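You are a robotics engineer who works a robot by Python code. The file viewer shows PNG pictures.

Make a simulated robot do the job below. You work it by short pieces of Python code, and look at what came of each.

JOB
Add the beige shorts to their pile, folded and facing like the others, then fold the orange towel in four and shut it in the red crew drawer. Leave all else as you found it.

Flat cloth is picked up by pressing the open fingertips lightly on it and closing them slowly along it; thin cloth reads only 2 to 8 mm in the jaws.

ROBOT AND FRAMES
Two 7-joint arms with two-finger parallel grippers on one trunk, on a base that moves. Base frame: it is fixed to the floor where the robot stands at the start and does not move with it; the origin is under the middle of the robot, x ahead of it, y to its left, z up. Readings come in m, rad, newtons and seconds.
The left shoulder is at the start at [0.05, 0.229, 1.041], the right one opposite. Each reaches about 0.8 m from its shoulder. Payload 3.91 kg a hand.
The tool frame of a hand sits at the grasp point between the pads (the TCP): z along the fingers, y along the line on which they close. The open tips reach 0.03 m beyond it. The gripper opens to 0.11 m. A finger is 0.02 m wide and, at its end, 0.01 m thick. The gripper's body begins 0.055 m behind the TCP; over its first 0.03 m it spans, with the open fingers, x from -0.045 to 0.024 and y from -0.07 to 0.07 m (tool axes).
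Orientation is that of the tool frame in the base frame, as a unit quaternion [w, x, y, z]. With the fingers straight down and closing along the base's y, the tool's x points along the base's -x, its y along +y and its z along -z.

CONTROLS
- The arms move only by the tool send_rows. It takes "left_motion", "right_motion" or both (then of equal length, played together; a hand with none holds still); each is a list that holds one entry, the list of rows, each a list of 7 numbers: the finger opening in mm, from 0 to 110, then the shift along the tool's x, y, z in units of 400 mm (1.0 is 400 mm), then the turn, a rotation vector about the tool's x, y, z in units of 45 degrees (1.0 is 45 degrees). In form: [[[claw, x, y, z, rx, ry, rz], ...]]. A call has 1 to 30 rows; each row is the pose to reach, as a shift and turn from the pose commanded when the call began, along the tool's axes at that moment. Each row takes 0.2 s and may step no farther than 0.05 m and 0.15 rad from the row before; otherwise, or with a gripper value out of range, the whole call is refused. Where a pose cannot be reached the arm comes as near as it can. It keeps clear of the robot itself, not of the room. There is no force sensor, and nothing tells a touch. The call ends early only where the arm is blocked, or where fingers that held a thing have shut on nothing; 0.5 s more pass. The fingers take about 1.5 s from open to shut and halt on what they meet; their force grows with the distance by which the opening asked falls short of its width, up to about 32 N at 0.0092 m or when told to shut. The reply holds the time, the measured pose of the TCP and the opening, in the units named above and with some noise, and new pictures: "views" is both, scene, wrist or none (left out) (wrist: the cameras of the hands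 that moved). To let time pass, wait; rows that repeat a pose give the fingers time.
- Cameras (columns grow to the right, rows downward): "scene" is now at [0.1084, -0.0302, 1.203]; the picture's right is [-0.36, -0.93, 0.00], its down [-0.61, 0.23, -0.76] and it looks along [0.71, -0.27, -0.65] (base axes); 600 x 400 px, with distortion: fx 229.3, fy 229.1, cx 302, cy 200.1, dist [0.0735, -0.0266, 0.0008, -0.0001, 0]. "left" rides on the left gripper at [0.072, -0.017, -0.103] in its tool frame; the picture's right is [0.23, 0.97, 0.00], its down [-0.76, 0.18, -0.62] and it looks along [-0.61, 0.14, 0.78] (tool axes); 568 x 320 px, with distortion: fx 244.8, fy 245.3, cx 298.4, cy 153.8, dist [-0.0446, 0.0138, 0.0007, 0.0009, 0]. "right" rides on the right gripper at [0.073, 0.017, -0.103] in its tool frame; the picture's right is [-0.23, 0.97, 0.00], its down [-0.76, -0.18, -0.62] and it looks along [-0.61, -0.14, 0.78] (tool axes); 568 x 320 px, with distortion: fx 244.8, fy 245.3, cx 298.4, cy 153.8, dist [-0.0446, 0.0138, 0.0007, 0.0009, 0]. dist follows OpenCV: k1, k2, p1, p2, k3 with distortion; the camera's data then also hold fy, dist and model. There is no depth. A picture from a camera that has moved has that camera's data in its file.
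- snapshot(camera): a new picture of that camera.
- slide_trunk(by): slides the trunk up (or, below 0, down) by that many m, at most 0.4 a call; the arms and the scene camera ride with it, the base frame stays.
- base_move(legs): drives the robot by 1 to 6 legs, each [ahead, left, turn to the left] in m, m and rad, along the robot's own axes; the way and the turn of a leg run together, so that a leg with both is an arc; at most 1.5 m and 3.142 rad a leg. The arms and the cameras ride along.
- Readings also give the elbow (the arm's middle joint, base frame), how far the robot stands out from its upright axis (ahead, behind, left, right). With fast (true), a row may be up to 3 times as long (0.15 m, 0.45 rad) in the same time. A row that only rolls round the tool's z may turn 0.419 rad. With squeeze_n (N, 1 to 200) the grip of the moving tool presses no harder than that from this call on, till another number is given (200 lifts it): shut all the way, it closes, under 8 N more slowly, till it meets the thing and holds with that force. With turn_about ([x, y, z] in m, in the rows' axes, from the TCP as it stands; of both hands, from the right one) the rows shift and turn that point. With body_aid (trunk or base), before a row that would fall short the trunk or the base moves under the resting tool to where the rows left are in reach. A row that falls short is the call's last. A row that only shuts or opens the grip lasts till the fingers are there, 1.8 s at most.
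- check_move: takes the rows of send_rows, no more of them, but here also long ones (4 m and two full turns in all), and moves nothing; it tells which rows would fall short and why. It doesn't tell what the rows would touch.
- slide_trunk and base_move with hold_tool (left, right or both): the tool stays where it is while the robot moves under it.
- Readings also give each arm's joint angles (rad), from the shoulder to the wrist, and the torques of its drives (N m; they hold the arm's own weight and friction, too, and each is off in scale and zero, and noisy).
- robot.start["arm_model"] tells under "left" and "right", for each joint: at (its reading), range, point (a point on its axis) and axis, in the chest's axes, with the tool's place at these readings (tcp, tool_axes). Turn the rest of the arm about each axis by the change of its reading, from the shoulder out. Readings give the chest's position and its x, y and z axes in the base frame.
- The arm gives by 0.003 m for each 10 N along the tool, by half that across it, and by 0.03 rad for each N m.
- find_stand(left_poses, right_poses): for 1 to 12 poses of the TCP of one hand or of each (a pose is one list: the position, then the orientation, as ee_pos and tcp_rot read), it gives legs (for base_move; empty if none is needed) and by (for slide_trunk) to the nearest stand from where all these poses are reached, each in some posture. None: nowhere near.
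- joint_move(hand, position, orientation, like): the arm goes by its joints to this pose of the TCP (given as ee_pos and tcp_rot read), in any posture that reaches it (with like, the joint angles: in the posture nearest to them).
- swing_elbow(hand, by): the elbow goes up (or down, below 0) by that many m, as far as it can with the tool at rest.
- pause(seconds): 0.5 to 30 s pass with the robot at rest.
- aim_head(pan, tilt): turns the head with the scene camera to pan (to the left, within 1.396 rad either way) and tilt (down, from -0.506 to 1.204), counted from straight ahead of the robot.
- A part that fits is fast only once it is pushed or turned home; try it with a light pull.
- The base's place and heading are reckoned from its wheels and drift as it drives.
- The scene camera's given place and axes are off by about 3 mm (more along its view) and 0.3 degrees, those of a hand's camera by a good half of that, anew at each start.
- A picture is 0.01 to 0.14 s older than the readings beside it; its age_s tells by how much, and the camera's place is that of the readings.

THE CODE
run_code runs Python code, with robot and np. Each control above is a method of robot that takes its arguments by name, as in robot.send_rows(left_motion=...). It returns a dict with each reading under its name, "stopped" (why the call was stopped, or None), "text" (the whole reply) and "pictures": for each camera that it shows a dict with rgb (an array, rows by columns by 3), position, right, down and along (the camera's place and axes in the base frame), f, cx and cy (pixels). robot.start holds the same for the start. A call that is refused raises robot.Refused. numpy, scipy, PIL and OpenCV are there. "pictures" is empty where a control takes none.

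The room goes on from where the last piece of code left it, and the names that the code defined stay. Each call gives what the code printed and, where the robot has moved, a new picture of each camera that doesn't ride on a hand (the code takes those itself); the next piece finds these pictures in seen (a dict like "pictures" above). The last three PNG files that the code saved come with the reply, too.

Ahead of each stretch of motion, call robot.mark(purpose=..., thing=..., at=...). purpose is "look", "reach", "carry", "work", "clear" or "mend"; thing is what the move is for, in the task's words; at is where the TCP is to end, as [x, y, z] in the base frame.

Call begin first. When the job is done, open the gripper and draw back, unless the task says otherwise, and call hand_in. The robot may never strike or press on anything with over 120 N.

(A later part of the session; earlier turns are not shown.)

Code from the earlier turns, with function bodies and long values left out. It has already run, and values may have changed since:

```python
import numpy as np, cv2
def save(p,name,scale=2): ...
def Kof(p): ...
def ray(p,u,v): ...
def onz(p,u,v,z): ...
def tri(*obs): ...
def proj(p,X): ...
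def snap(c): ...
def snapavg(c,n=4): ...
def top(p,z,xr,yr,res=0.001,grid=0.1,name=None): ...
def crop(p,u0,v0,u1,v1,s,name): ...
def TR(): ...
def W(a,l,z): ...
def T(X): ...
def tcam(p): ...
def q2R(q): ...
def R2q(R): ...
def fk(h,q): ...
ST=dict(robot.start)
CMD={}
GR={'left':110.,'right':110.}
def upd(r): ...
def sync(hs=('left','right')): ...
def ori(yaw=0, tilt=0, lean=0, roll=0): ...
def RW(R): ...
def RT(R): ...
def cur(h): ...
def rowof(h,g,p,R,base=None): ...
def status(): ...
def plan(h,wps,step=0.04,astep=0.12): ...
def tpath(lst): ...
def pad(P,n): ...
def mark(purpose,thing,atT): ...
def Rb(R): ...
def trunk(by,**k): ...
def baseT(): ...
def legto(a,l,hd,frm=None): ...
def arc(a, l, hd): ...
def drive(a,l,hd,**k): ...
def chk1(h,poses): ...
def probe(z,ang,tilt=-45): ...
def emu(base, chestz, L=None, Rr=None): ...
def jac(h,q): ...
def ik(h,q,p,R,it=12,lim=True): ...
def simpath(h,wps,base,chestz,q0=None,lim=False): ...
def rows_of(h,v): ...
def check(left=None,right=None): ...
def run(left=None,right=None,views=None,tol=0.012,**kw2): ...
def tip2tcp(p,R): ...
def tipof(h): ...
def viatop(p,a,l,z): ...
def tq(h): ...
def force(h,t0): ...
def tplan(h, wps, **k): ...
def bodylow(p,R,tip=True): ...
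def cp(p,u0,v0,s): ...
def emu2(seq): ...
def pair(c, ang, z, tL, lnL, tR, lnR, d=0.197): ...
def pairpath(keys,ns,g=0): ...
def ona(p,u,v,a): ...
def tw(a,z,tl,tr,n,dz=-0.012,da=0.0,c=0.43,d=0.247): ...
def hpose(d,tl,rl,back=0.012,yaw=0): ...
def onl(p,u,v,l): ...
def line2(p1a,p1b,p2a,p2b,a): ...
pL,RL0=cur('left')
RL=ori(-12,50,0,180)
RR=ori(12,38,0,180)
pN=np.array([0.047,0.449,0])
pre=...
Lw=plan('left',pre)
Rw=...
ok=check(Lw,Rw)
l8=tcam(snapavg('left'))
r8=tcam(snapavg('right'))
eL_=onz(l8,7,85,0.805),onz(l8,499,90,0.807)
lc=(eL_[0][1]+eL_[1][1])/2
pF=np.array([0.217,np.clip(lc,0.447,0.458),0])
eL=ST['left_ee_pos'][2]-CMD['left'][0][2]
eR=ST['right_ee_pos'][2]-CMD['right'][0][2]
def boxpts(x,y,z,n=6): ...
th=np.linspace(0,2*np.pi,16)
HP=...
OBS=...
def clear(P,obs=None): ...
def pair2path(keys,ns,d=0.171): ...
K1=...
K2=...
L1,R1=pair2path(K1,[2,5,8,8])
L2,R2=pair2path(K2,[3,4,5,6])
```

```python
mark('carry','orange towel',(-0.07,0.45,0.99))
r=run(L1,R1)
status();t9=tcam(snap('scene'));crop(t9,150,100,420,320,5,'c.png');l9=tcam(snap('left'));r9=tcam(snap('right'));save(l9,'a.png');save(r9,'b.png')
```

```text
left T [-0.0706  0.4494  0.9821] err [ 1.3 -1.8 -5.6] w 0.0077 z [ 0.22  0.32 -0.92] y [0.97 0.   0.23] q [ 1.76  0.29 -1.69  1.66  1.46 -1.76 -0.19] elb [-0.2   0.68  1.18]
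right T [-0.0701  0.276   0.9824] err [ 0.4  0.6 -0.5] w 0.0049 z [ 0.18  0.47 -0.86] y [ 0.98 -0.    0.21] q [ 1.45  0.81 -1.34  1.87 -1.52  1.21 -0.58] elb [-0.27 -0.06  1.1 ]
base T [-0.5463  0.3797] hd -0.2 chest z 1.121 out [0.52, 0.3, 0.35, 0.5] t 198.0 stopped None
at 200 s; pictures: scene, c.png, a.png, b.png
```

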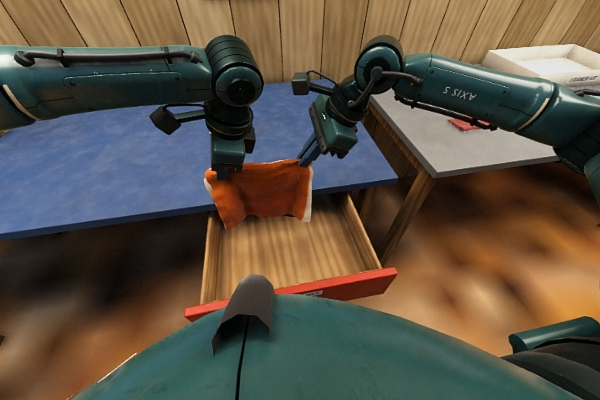

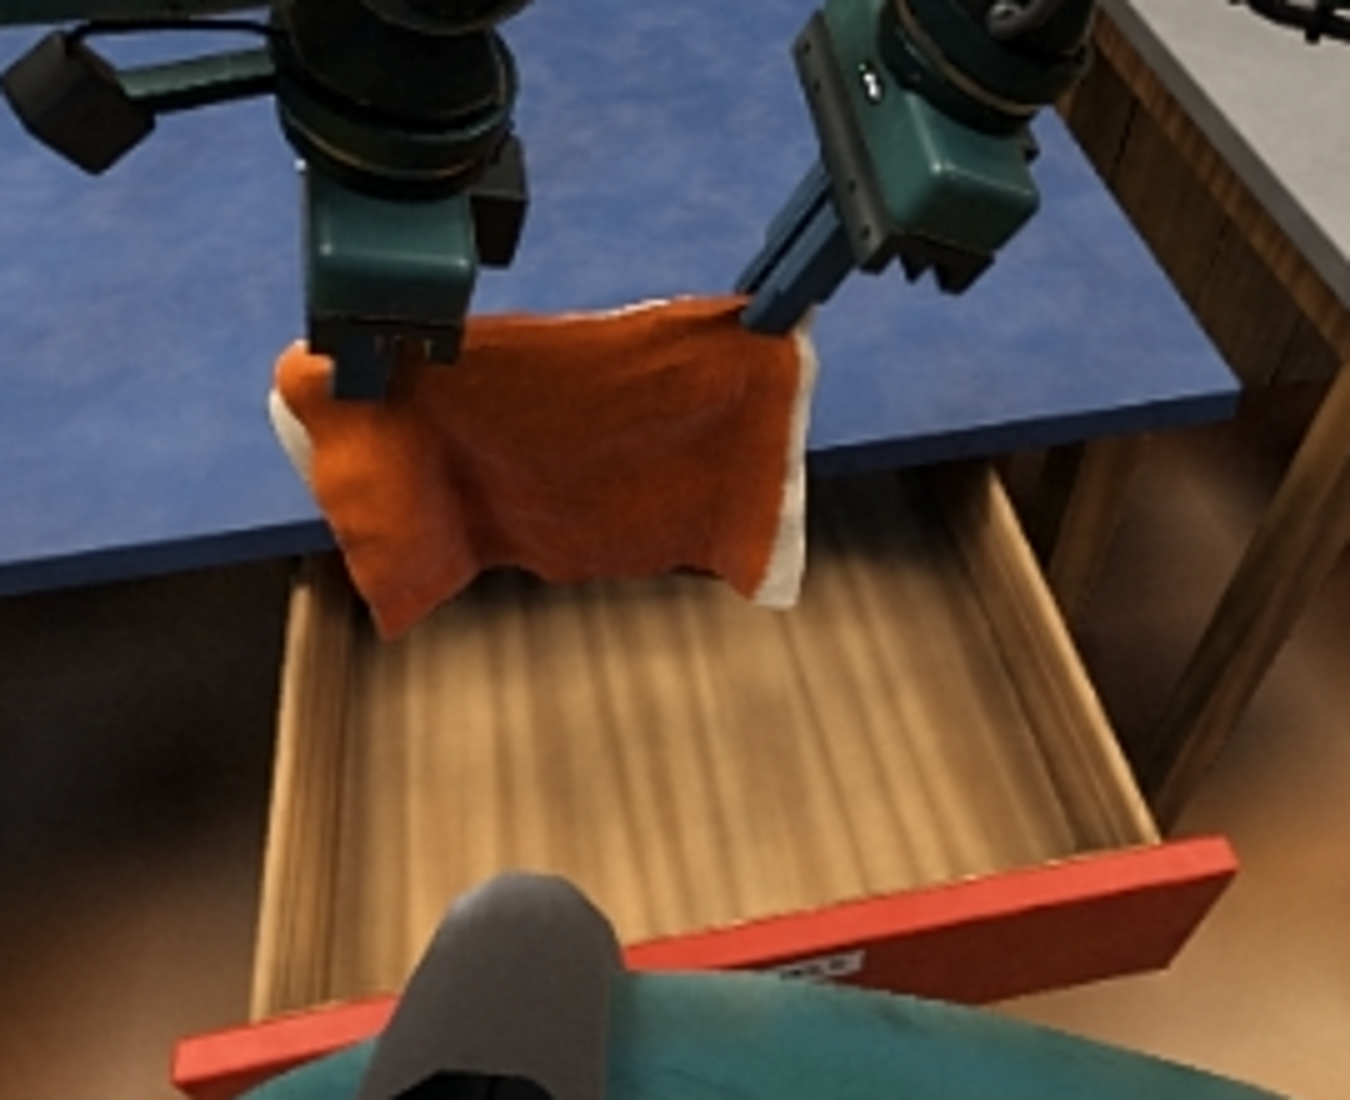

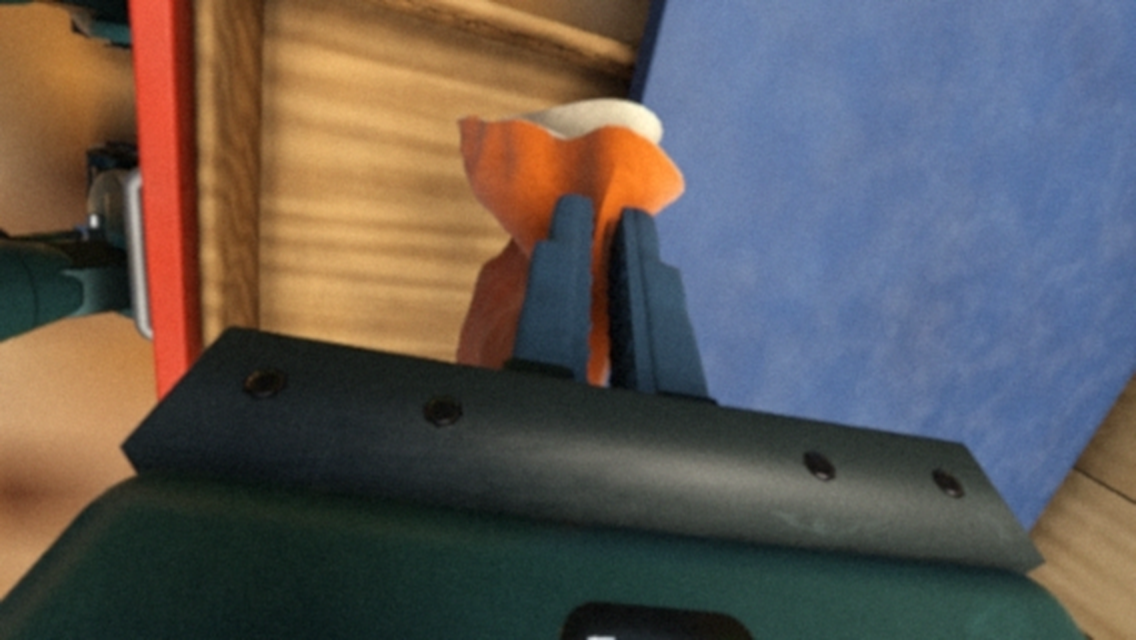

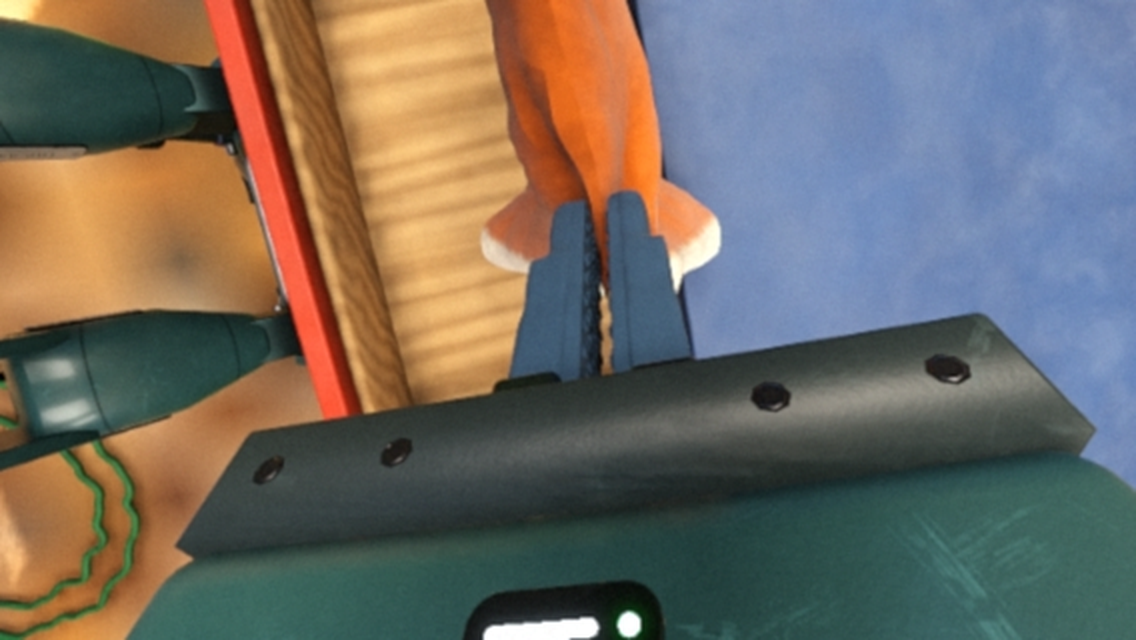

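```python
sync(['left'])
print('table edge',onz(l9,330,5,0.80),onz(r9,345,170,0.80),onz(r9,320,10,0.80))
print('front wall inner top',onz(l9,108,100,0.747),onz(r9,150,100,0.747),' floor line at that a:')
aw=onz(l9,108,100,0.747)[0];print(ona(l9,130,100,aw),ona(r9,178,100,aw))
K2=[(-0.065,0.375,90,0.958,0,18,-14,0,28,-12,0),(-0.07,0.375,90,0.90,0,24,-20,0,30,-20,0),(-0.05,0.375,90,0.85,0,24,-25,0,30,-25,0),(-0.027,0.375,90,0.805,0,24,-25,0,30,-25,0)]
K3=[K2[-1],(-0.088,0.375,90,0.772,0,24,-20,0,30,-20,0),(-0.138,0.375,90,0.732,0,22,0,0,28,0,0),(-0.168,0.375,90,0.70,0,20,14,0,26,14,0),(-0.182,0.375,90,0.684,0,20,24,0,26,24,0)]
L2,R2=pair2path(K2,[3,2,3]);L3,R3=pair2path(K3,[4,4,3,2])
check(L2+L3,R2+R3)
print(clear(L2+L3));print(clear(R2+R3))
```

```text
table edge [0.0007 0.5601 0.8   ] [-0.0029  0.2048  0.8   ] [0.0024 0.4042 0.8   ]
front wall inner top [-0.2339  0.4009  0.747 ] [-0.2425  0.3502  0.747 ]  floor line at that a:
[-0.2339  0.3846  0.6607] [-0.2339  0.3538  0.665 ]
21 rows: every row is in reach
{('fing', 'table'): (0.0101, 7), ('fing', 'floor'): (0.0132, 20), ('body', 'front'): (0.0247, 20), ('body', 'fwall'): (0.0246, 20)}
{('fing', 'table'): (0.0083, 7), ('body', 'front'): (0.0211, 20), ('body', 'fwall'): (0.0142, 20), ('fing', 'floor'): (0.0093, 20)}
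at 200 s; pictures: scene
```

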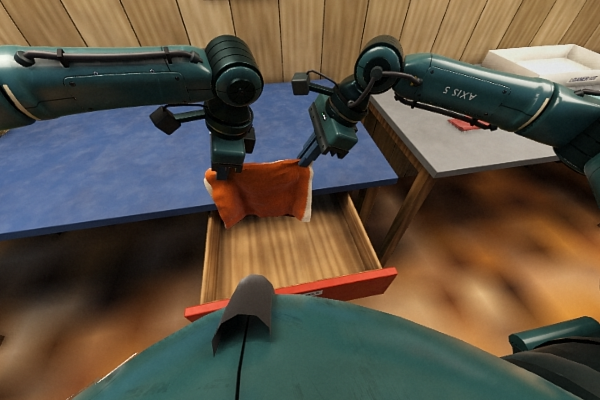

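```python
mark('carry','orange towel',(-0.185,0.45,0.71))
r=run(L2+L3[:6],R2+R3[:6])
status();t9=tcam(snap('scene'));crop(t9,180,150,400,320,6,'c.png');l9=tcam(snap('left'));r9=tcam(snap('right'));save(l9,'a.png');save(r9,'b.png')
```

```text
left T [-0.118   0.4476  0.7795] err [-0.2 -1.1  0.3] w 0.0073 z [ 0.16  0.39 -0.91] y [ 0.98 -0.    0.17] q [ 1.42  0.19 -1.94  1.61  1.21 -1.57 -0.01] elb [-0.19  0.65  1.07]
right T [-0.1172  0.2751  0.7739] err [ 0.4  0.2 -0.9] w 0.0046 z [ 0.15  0.49 -0.86] y [0.98 0.   0.18] q [ 1.06  0.83 -1.54  1.86 -1.86  0.82 -0.62] elb [-0.3  -0.06  1.01]
base T [-0.5463  0.3797] hd -0.2 chest z 1.1213 out [0.48, 0.3, 0.33, 0.5] t 203.6 stopped None
at 204 s; pictures: scene, c.png, a.png, b.png
```

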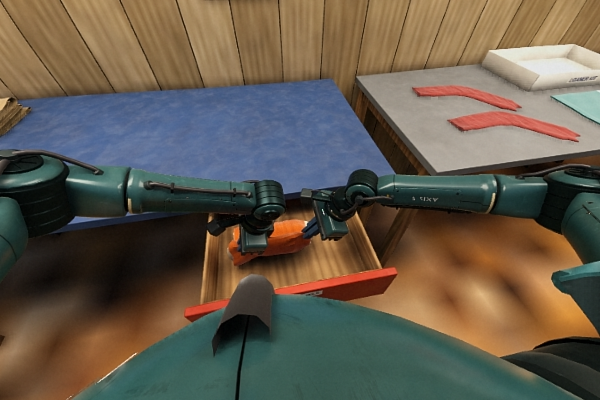

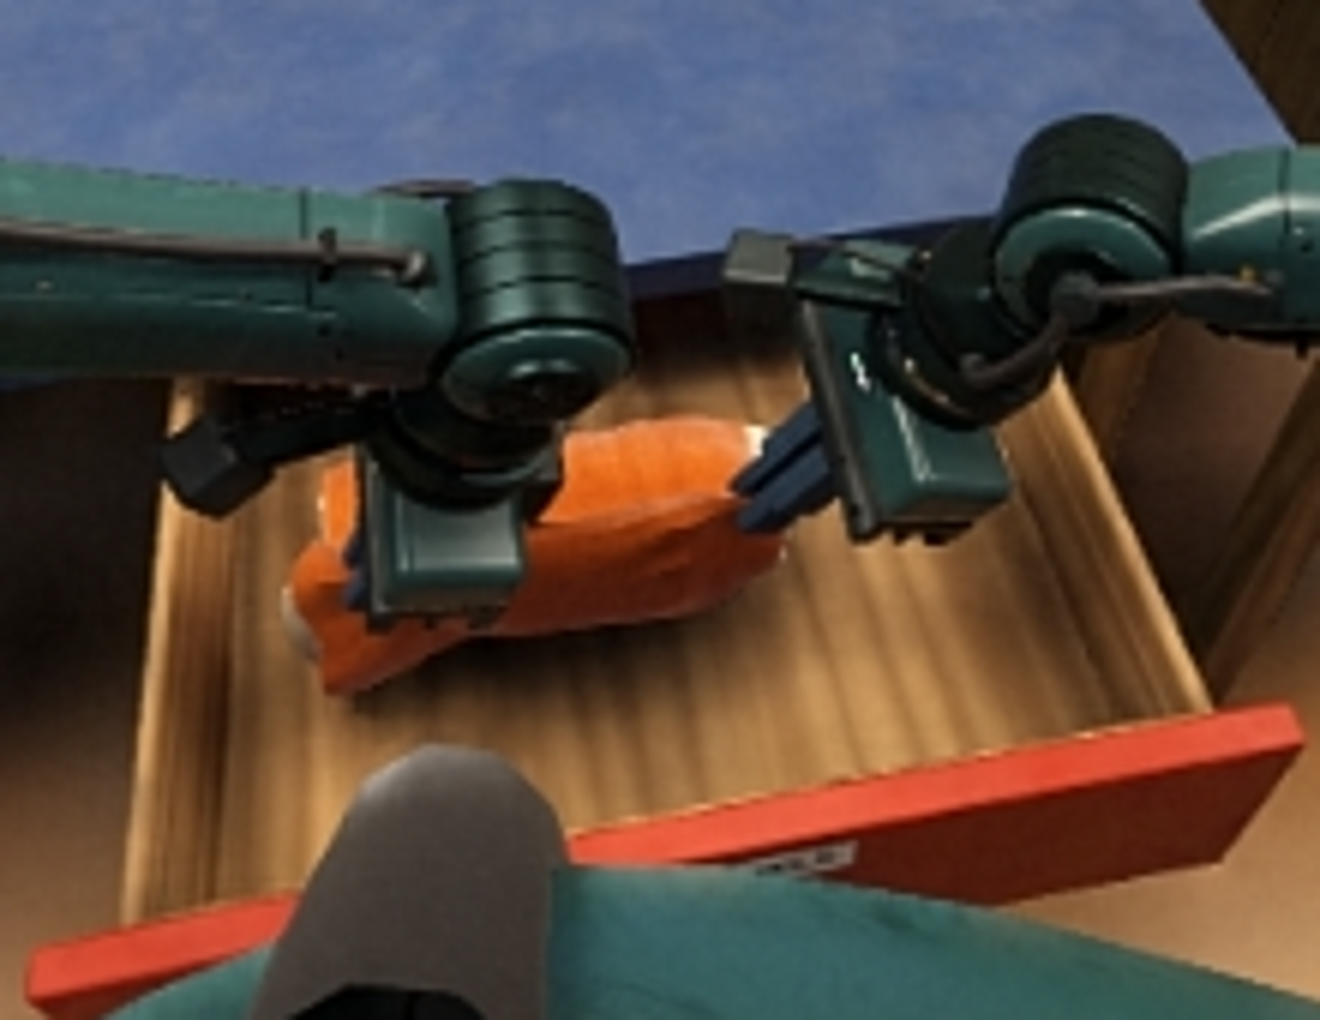

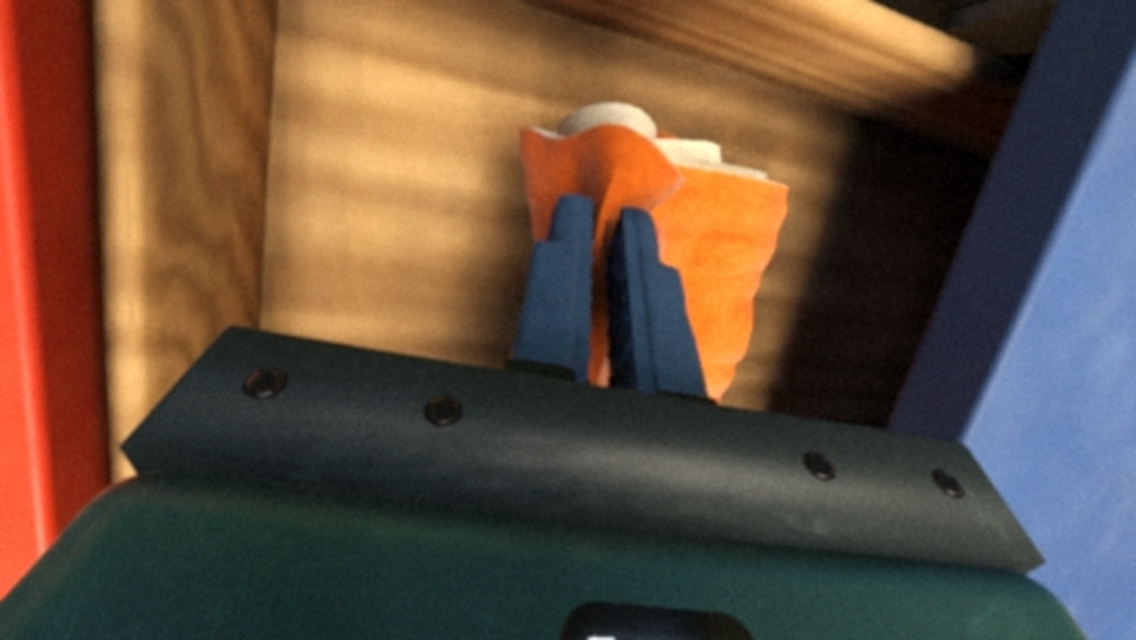

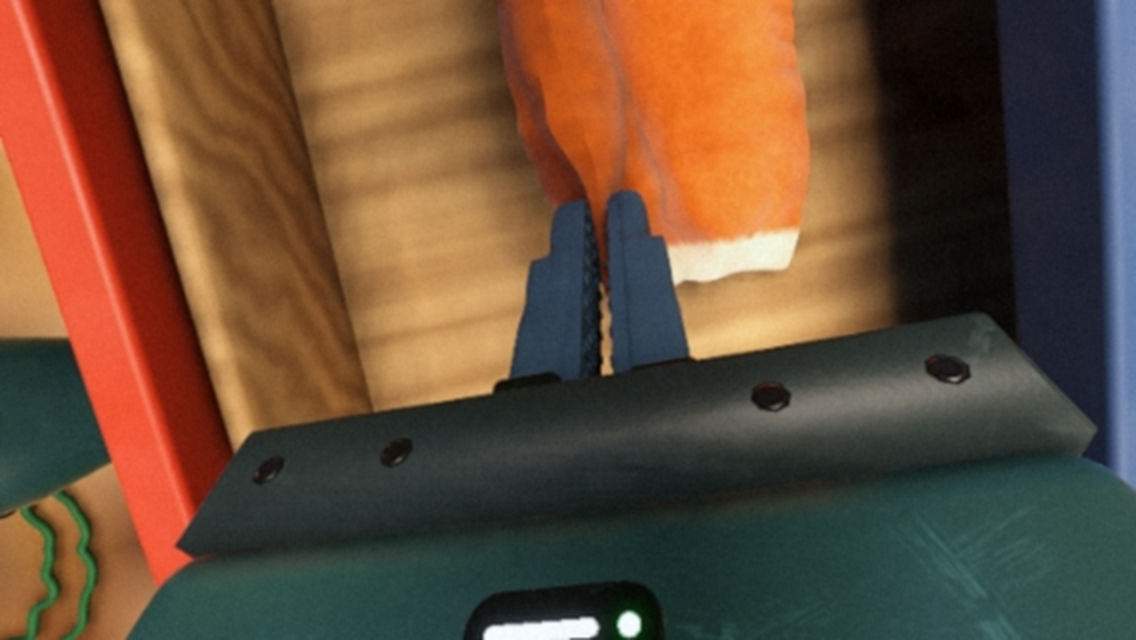

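```python
F=cp(t9,180,150,6)
print('point',tri((l9,261,64.5),F(335,692)))
for n,(u,v) in dict(orange=(393,92),cream1=(382,87),cream2=(359,72),small=(335,67),pt=(261,64.5)).items(): print(n,onz(l9,u,v,0.666))
print(tipof('left'))
l9=tcam(snapavg('left',8));crop(l9,240,35,410,130,8,'a.png');t9=tcam(snapavg('scene',8));crop(t9,215,205,325,280,12,'b.png')
```

```text
point (array([-0.1339,  0.4834,  0.6965]), [0.0027, 0.0027])
orange [0.0101 0.4921 0.666 ]
cream1 [-0.0047  0.4942  0.666 ]
cream2 [-0.0352  0.5026  0.666 ]
small [-0.0616  0.5013  0.666 ]
pt [-0.1315  0.4877  0.666 ]
[-0.113   0.4605  0.752 ]
at 204 s; pictures: a.png, b.png
```

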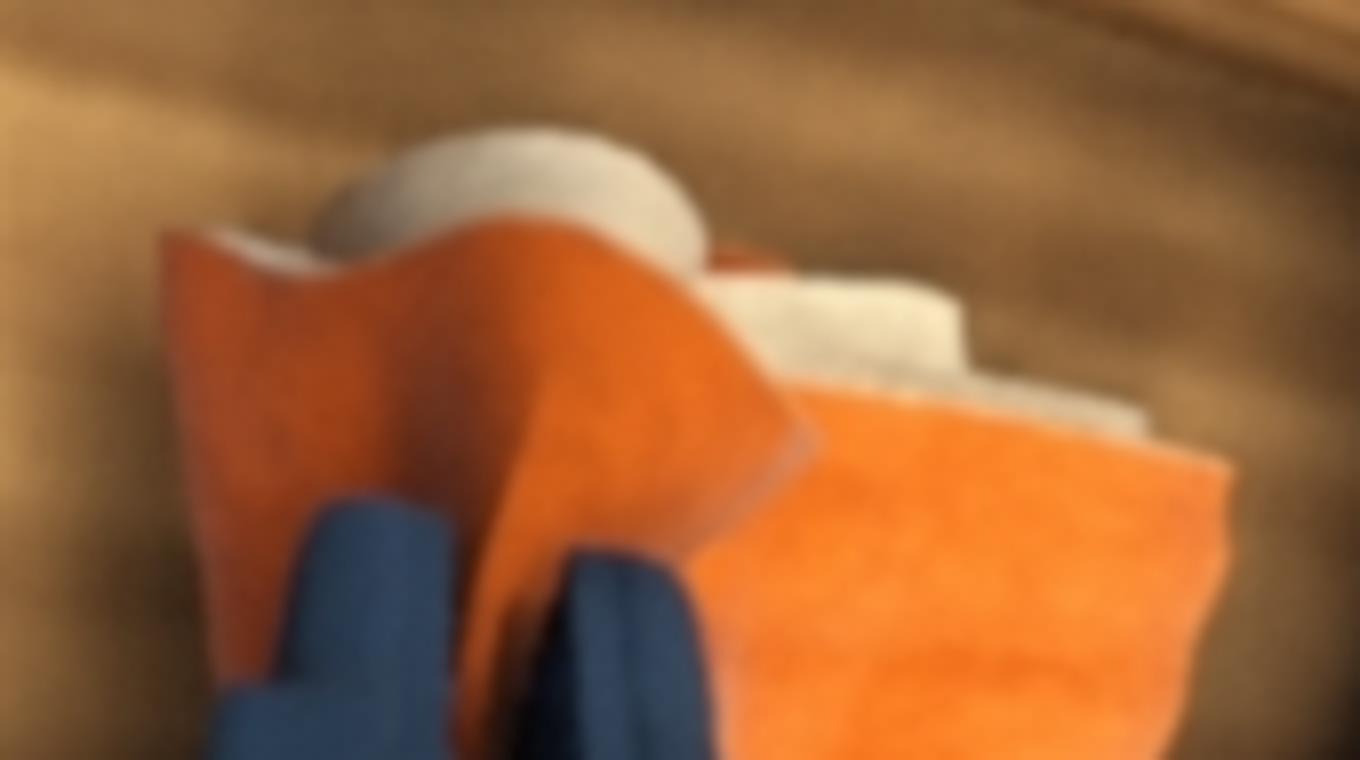

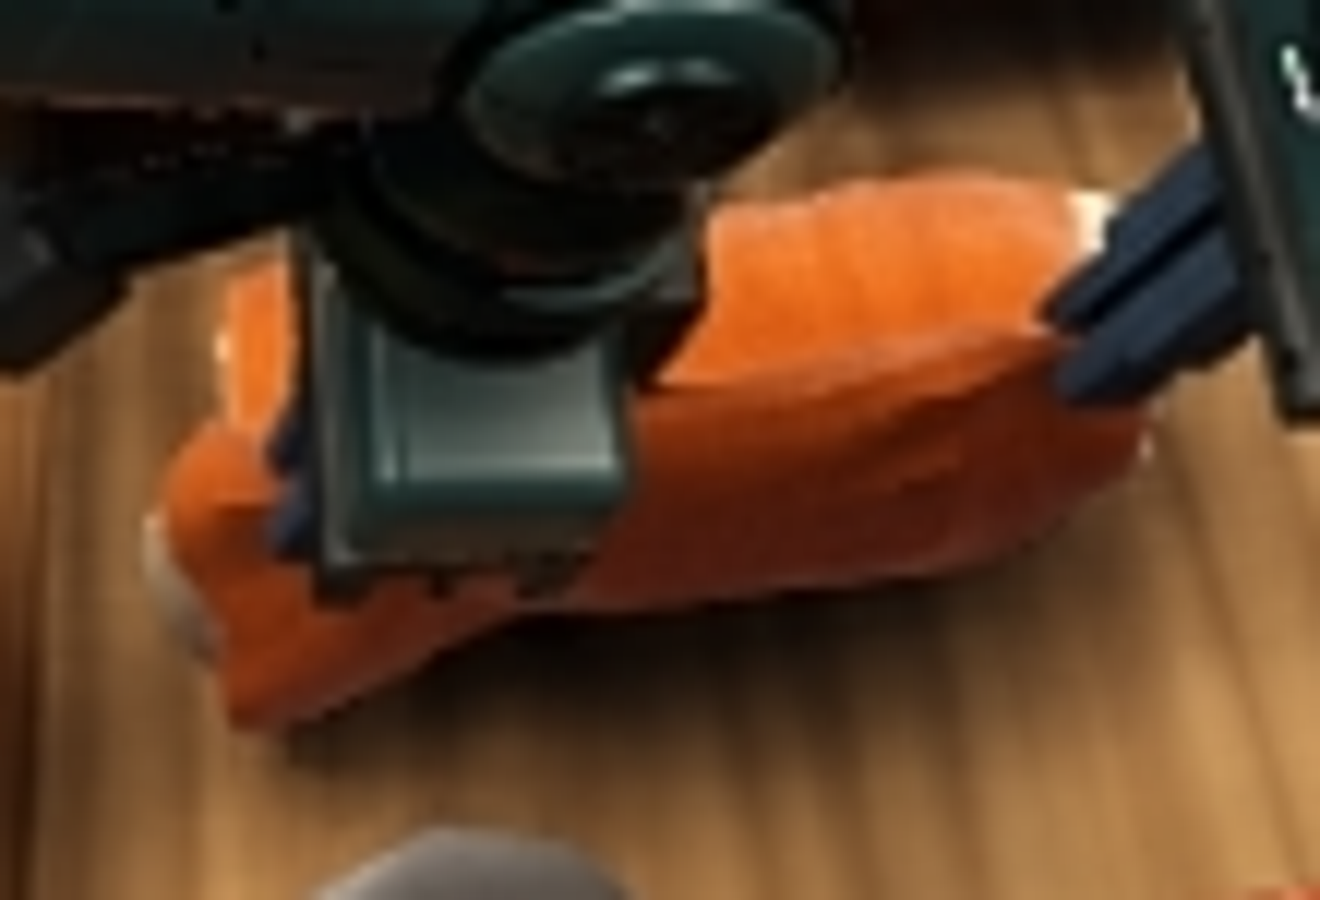

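```python
K4=[(-0.113,0.375,90,0.752,0,23,-10,0,29,-10,0),(-0.152,0.375,90,0.732,0,22,4,0,28,4,0),(-0.177,0.375,90,0.706,0,20,18,0,26,18,0),(-0.186,0.375,90,0.684,0,20,26,0,26,26,0)]
L4,R4=pair2path(K4,[3,3,3])
print(clear(L4));print(clear(R4))
mark('carry','orange towel',(-0.175,0.45,0.71))
if check(L4,R4): r=run(L4,R4)
status();t9=tcam(snapavg('scene'));crop(t9,180,170,400,320,6,'c.png');l9=tcam(snapavg('left'));r9=tcam(snapavg('right'));save(l9,'a.png');save(r9,'b.png')
```

```text
{('body', 'front'): (0.024, 8), ('fing', 'floor'): (0.0128, 8)}
{('body', 'front'): (0.0192, 7), ('body', 'fwall'): (0.0149, 8), ('fing', 'floor'): (0.0089, 8)}
9 rows: every row is in reach
left T [-0.1737  0.4486  0.7118] err [-0.  -1.6  2.5] w 0.007 z [-0.41  0.34 -0.85] y [ 0.9  -0.   -0.44] q [ 1.21  0.13 -1.88  1.23  1.6  -1.62 -0.49] elb [-0.21  0.63  1.  ]
right T [-0.1734  0.2777  0.7076] err [0.8 1.4 2.4] w 0.0046 z [-0.39  0.44 -0.81] y [ 0.9   0.   -0.44] q [ 1.    0.63 -1.58  1.48 -1.33  1.15 -0.81] elb [-0.28 -0.02  0.98]
base T [-0.5463  0.3796] hd -0.2 chest z 1.121 out [0.5, 0.3, 0.32, 0.46] t 206.0 stopped None
at 206 s; pictures: scene, c.png, a.png, b.png
```

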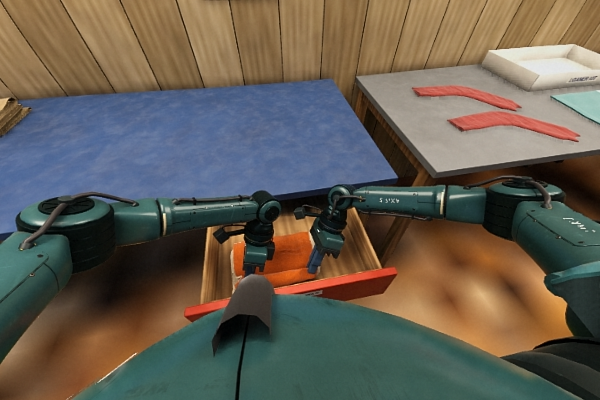

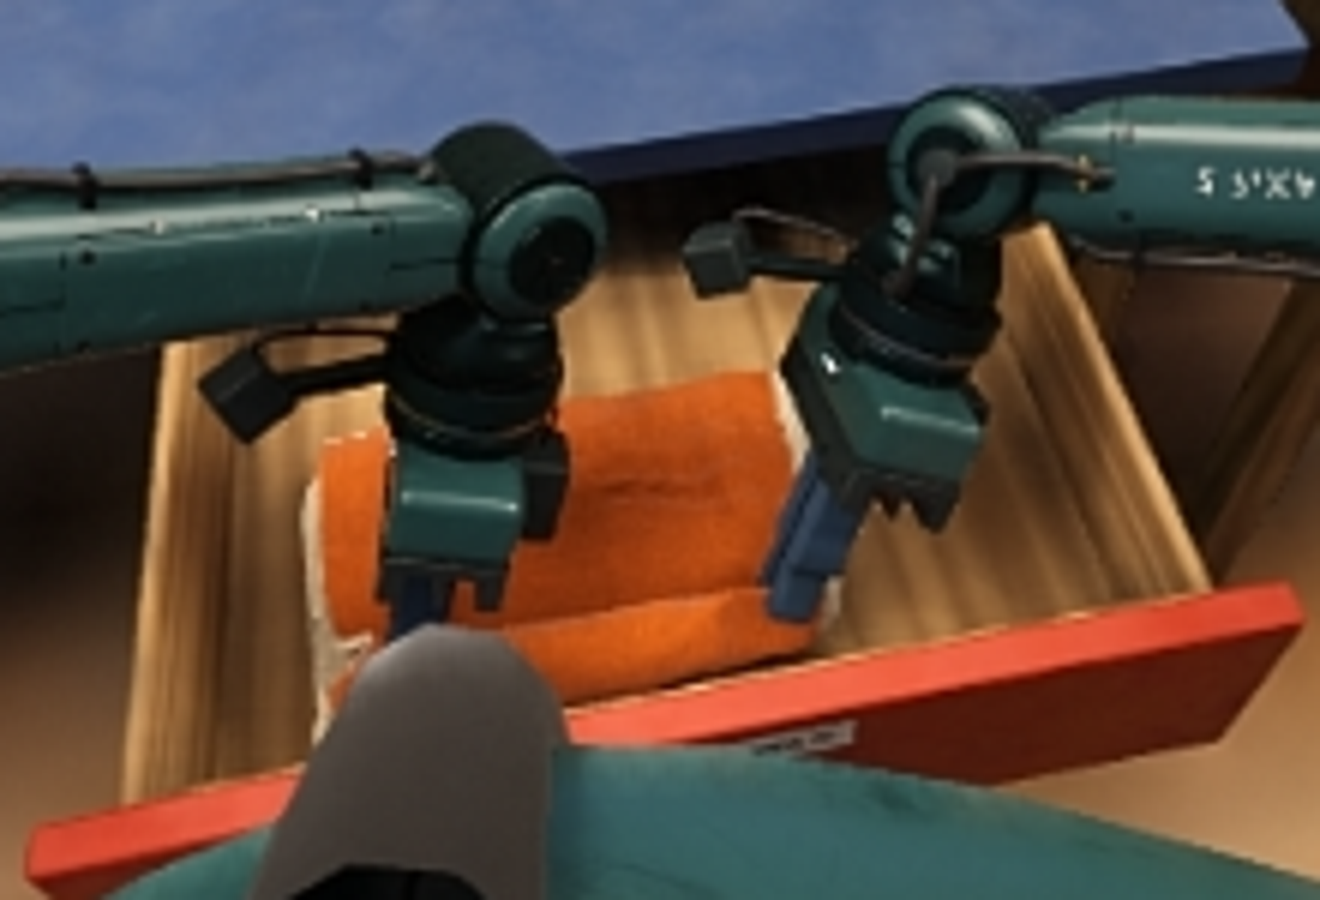

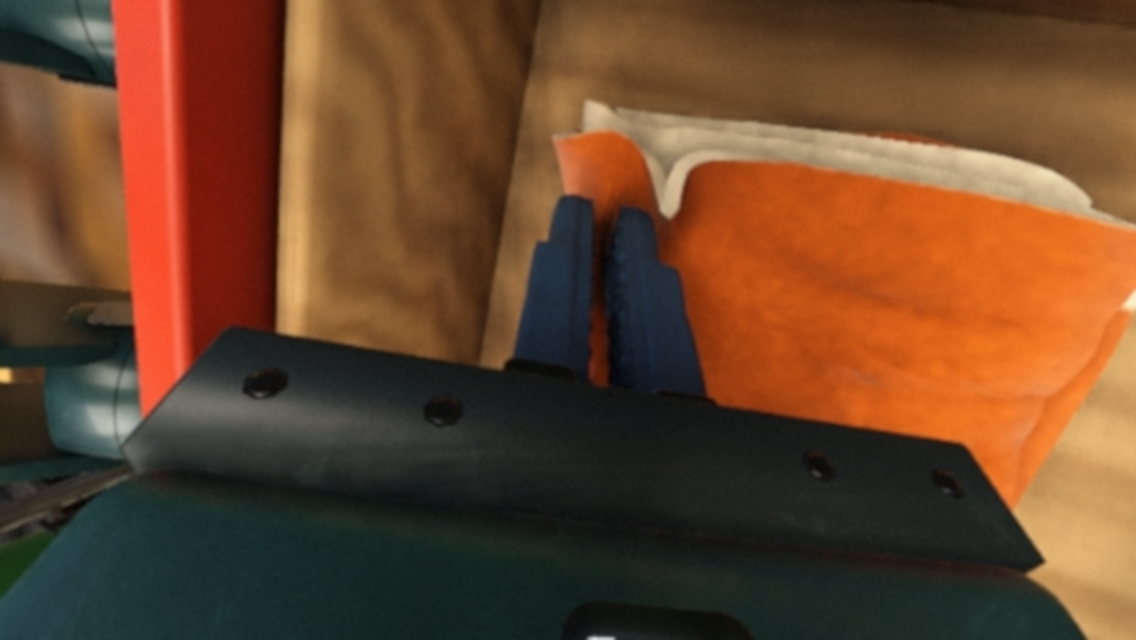

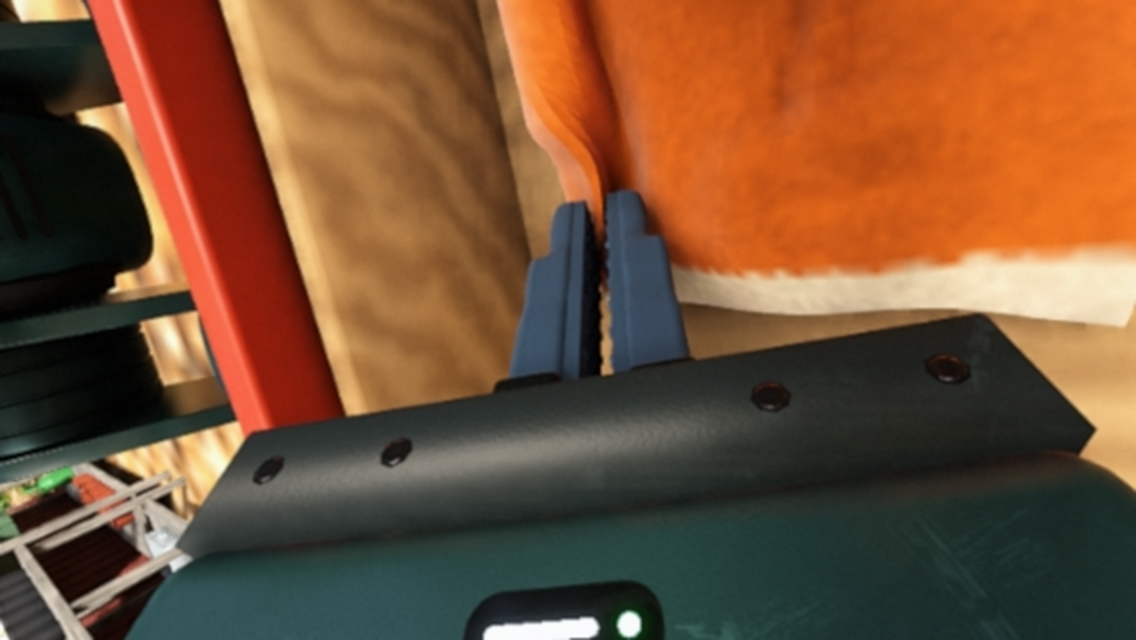

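```python
K5=[(-0.186,0.375,90,0.684,0,20,26,0,26,26,0),(-0.188,0.375,90,0.693,0,20,26,0,26,26,16),(-0.203,0.375,90,0.697,0,20,30,0,26,30,18),(-0.203,0.375,90,0.72,0,18,28,0,24,28,20),(-0.195,0.375,90,0.79,0,10,18,0,18,18,26)]
L5,R5=pair2path(K5,[2,3,2,3])
def ext(P,h,wps):
    c=CMD[h];g=GR[h];CMD[h]=(P[-1][0],P[-1][1]);GR[h]=P[-1][2];Q=tplan(h,wps);CMD[h]=c;GR[h]=g;return P+Q
L5=ext(L5,'left',[((-0.20,0.52,0.87),ori(90,0,0,180),26,4)])
R5=ext(R5,'right',[((-0.13,0.15,0.90),ori(80,8,0,180),50,5)])
print(clear(L5));print(clear(R5))
mark('clear','orange towel',(-0.20,0.52,0.90))
if check(L5,R5): r=run(L5,R5)
status();t10=tcam(snapavg('scene',8));crop(t10,180,170,400,320,6,'c.png');l10=tcam(snapavg('left'));r10=tcam(snapavg('right'));save(l10,'a.png')
top(t10,0.675,(-0.26,0.05),(0.15,0.58),res=0.0004,name='b.png',grid=0.05)
```

```text
{('body', 'front'): (0.0244, 4), ('fing', 'floor'): (0.0173, 0), ('fing', 'fwall'): (0.0079, 6), ('fing', 'front'): (0.0219, 6)}
{('body', 'front'): (0.0141, 4), ('body', 'fwall'): (0.0188, 0), ('fing', 'floor'): (0.0134, 0), ('fing', 'fwall'): (0.0074, 6), ('fing', 'front'): (0.0214, 6)}
15 rows: every row is in reach
left T [-0.2     0.5205  0.8998] err [ 0.   0.5 -0.2] w 0.0259 z [-0.   -0.01 -1.  ] y [ 1. -0. -0.] q [ 1.52  0.79 -1.63  2.22  1.49 -1.51 -0.14] elb [-0.26  0.82  1.11]
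right T [-0.1311  0.1459  0.9291] err [-0.3  0.  -0.6] w 0.05 z [ 0.03  0.14 -0.99] y [ 0.98 -0.18  0.  ] q [ 1.51  1.06 -1.51  2.01 -1.53  1.46 -0.46] elb [-0.33 -0.11  1.11]
base T [-0.5463  0.3797] hd -0.2 chest z 1.1205 out [0.47, 0.3, 0.5, 0.55] t 209.5 stopped None
at 209 s; pictures: scene, c.png, a.png, b.png
```

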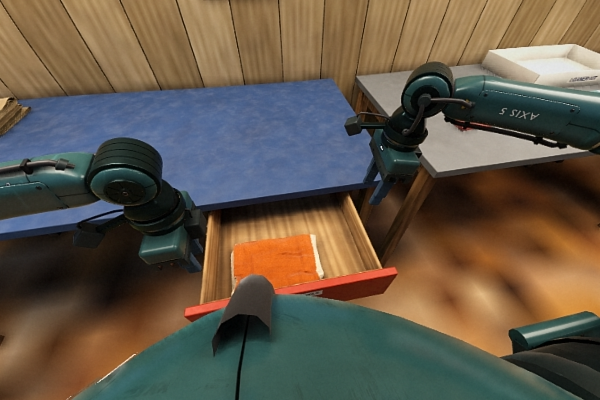

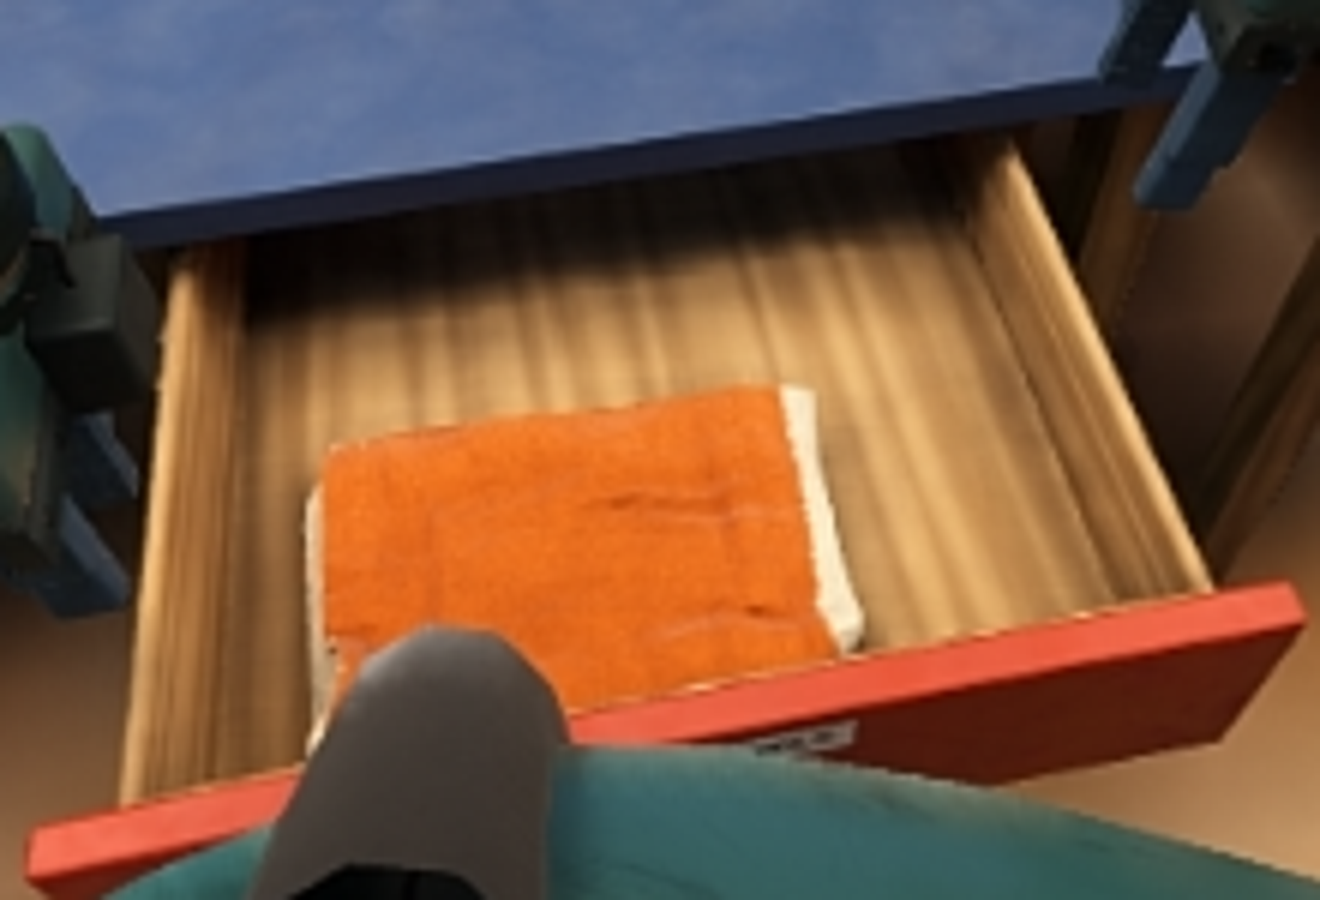

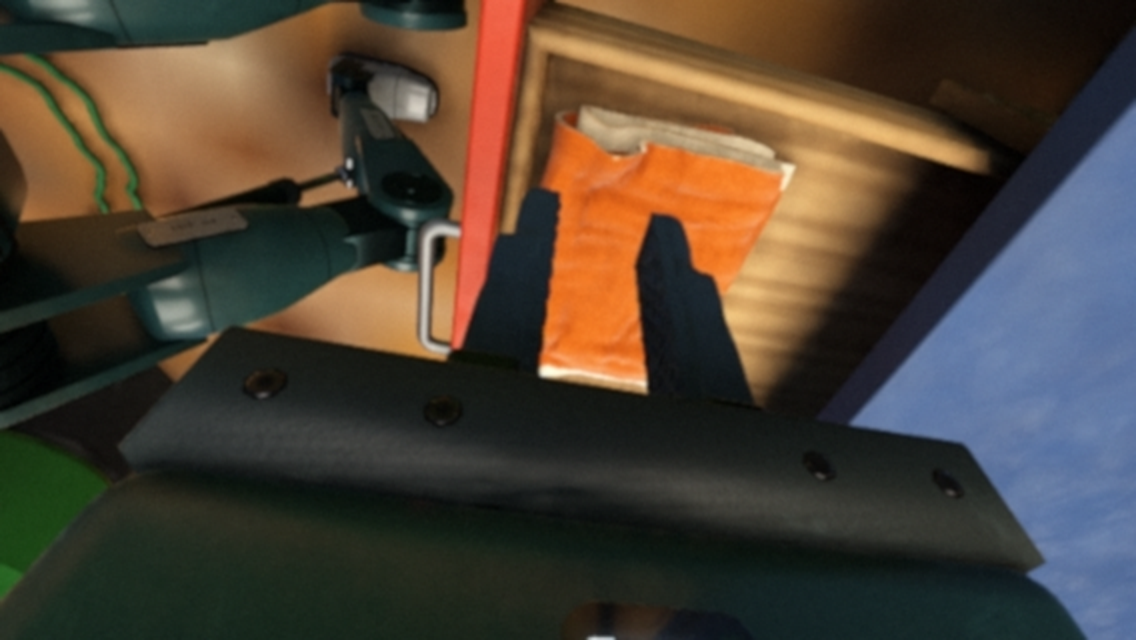

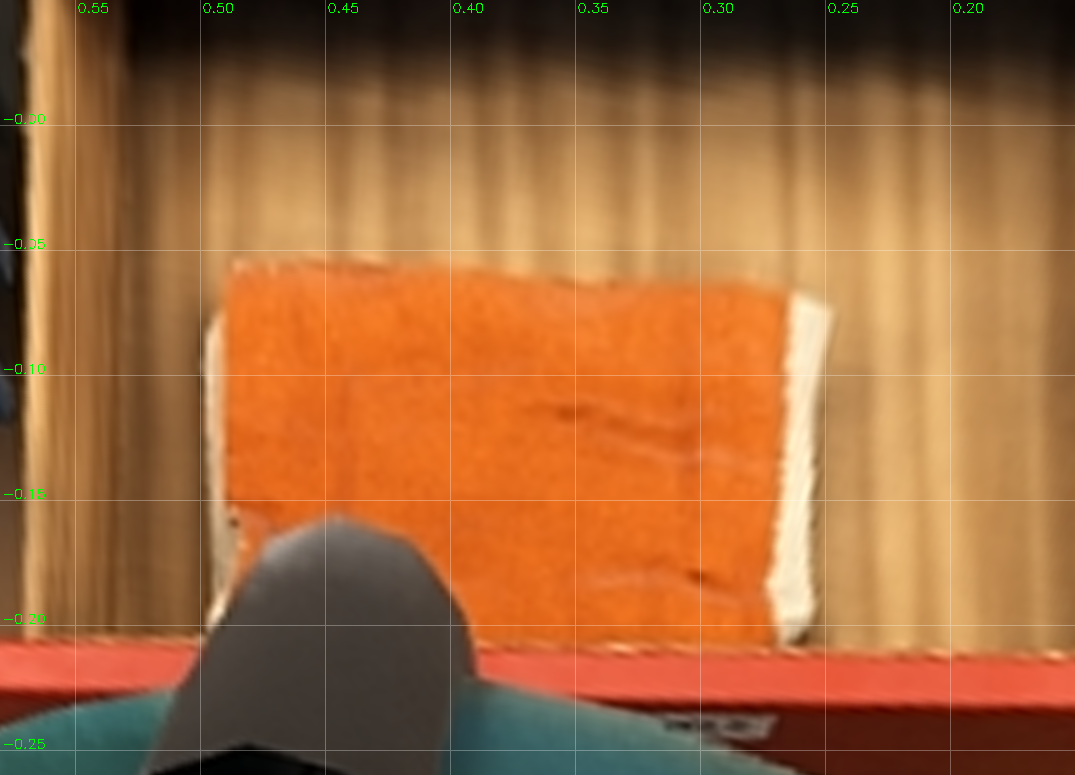

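```python
l10=tcam(snapavg('left',10));r10=tcam(snapavg('right',10))
crop(l10,260,35,420,130,8,'a.png');save(r10,'b.png');top(l10,0.675,(-0.26,0.0),(0.2,0.56),res=0.0004,name='c.png',grid=0.05)
print('handle',onz(l10,213,118,0.699),onz(l10,212,172,0.699),onz(l10,212.5,145,0.699))
```

```text
handle [-0.2963  0.3911  0.699 ] [-0.2964  0.2822  0.699 ] [-0.2963  0.3413  0.699 ]
at 209 s; pictures: a.png, b.png, c.png
```

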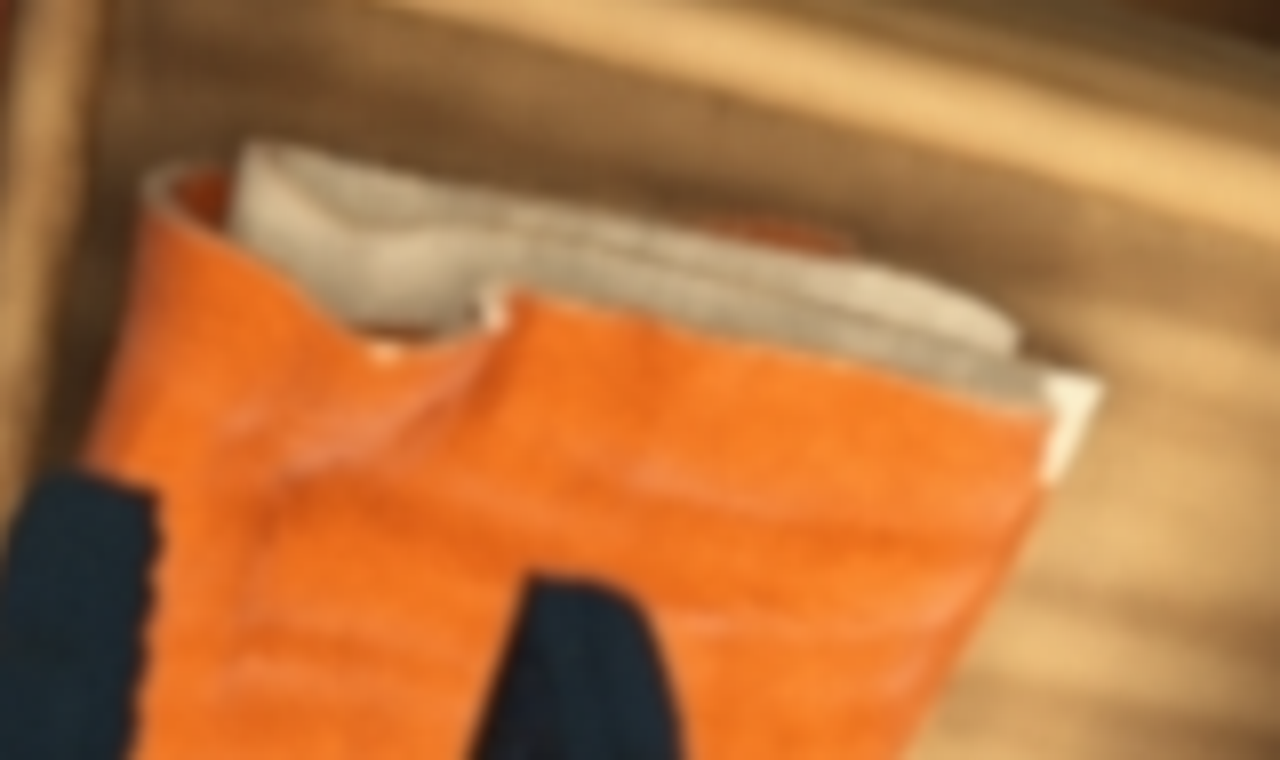

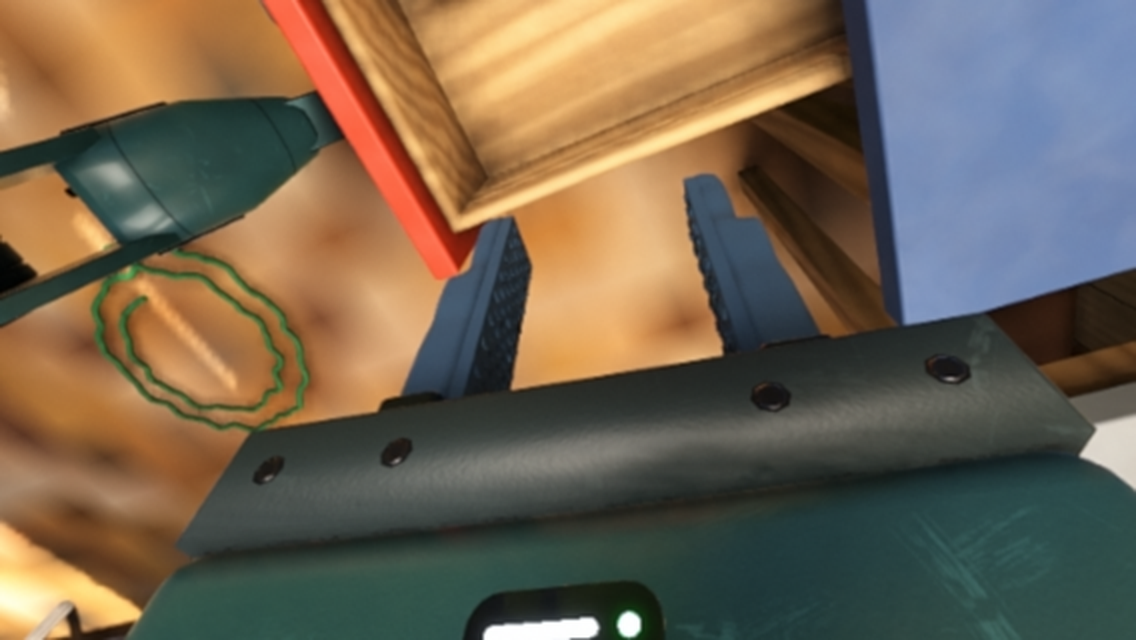

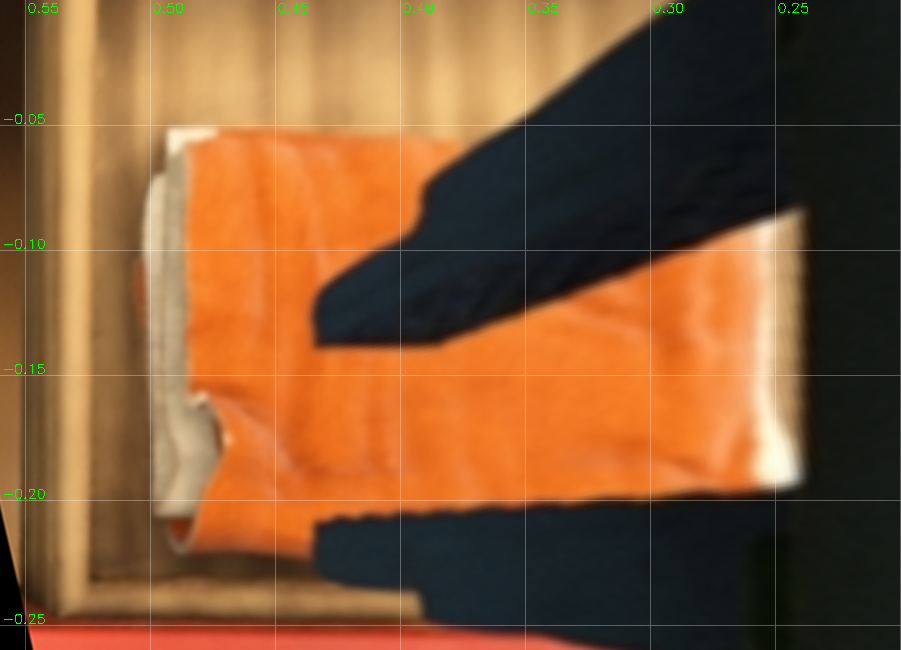

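```python
sync(['left'])
D=0.2697
P=plan('left',[((-0.265,0.41,0.86),ori(0,2,0,90),28,4),((-0.297,0.34,0.81),ori(0,6,0,90),28,3),(*hpose(D,18,90,0.042),28,3),(*hpose(D,22,90,0.008),28,3)])
obs2={k:OBS[k] for k in('front','table')}
print(clear(P,obs2))
mark('reach','red crew drawer',tuple(hpose(D,22,90,0.008)[0]))
if check(P):
    r=run(P);status()
    save(snapavg('left'),'a.png')
```

```text
{('fing', 'front'): (0.0012, 12), ('body', 'front'): (0.0128, 12)}
13 rows: every row is in reach
left T [-0.3     0.3363  0.7063] err [-0.3 -0.5 -0.1] w 0.029 z [ 0.38  0.   -0.93] y [0.93 0.   0.38] q [ 1.17 -0.07 -2.16  1.92  0.67 -1.48  0.71] elb [-0.21  0.57  0.99]
right T [-0.1312  0.1462  0.929 ] err [-0.4  0.3 -0.7] w 0.05 z [ 0.03  0.14 -0.99] y [ 0.98 -0.18  0.  ] q [ 1.51  1.06 -1.51  2.   -1.53  1.46 -0.46] elb [-0.33 -0.11  1.11]
base T [-0.5463  0.3797] hd -0.2 chest z 1.1208 out [0.47, 0.3, 0.3, 0.55] t 212.6 stopped None
at 213 s; pictures: scene, a.png
```

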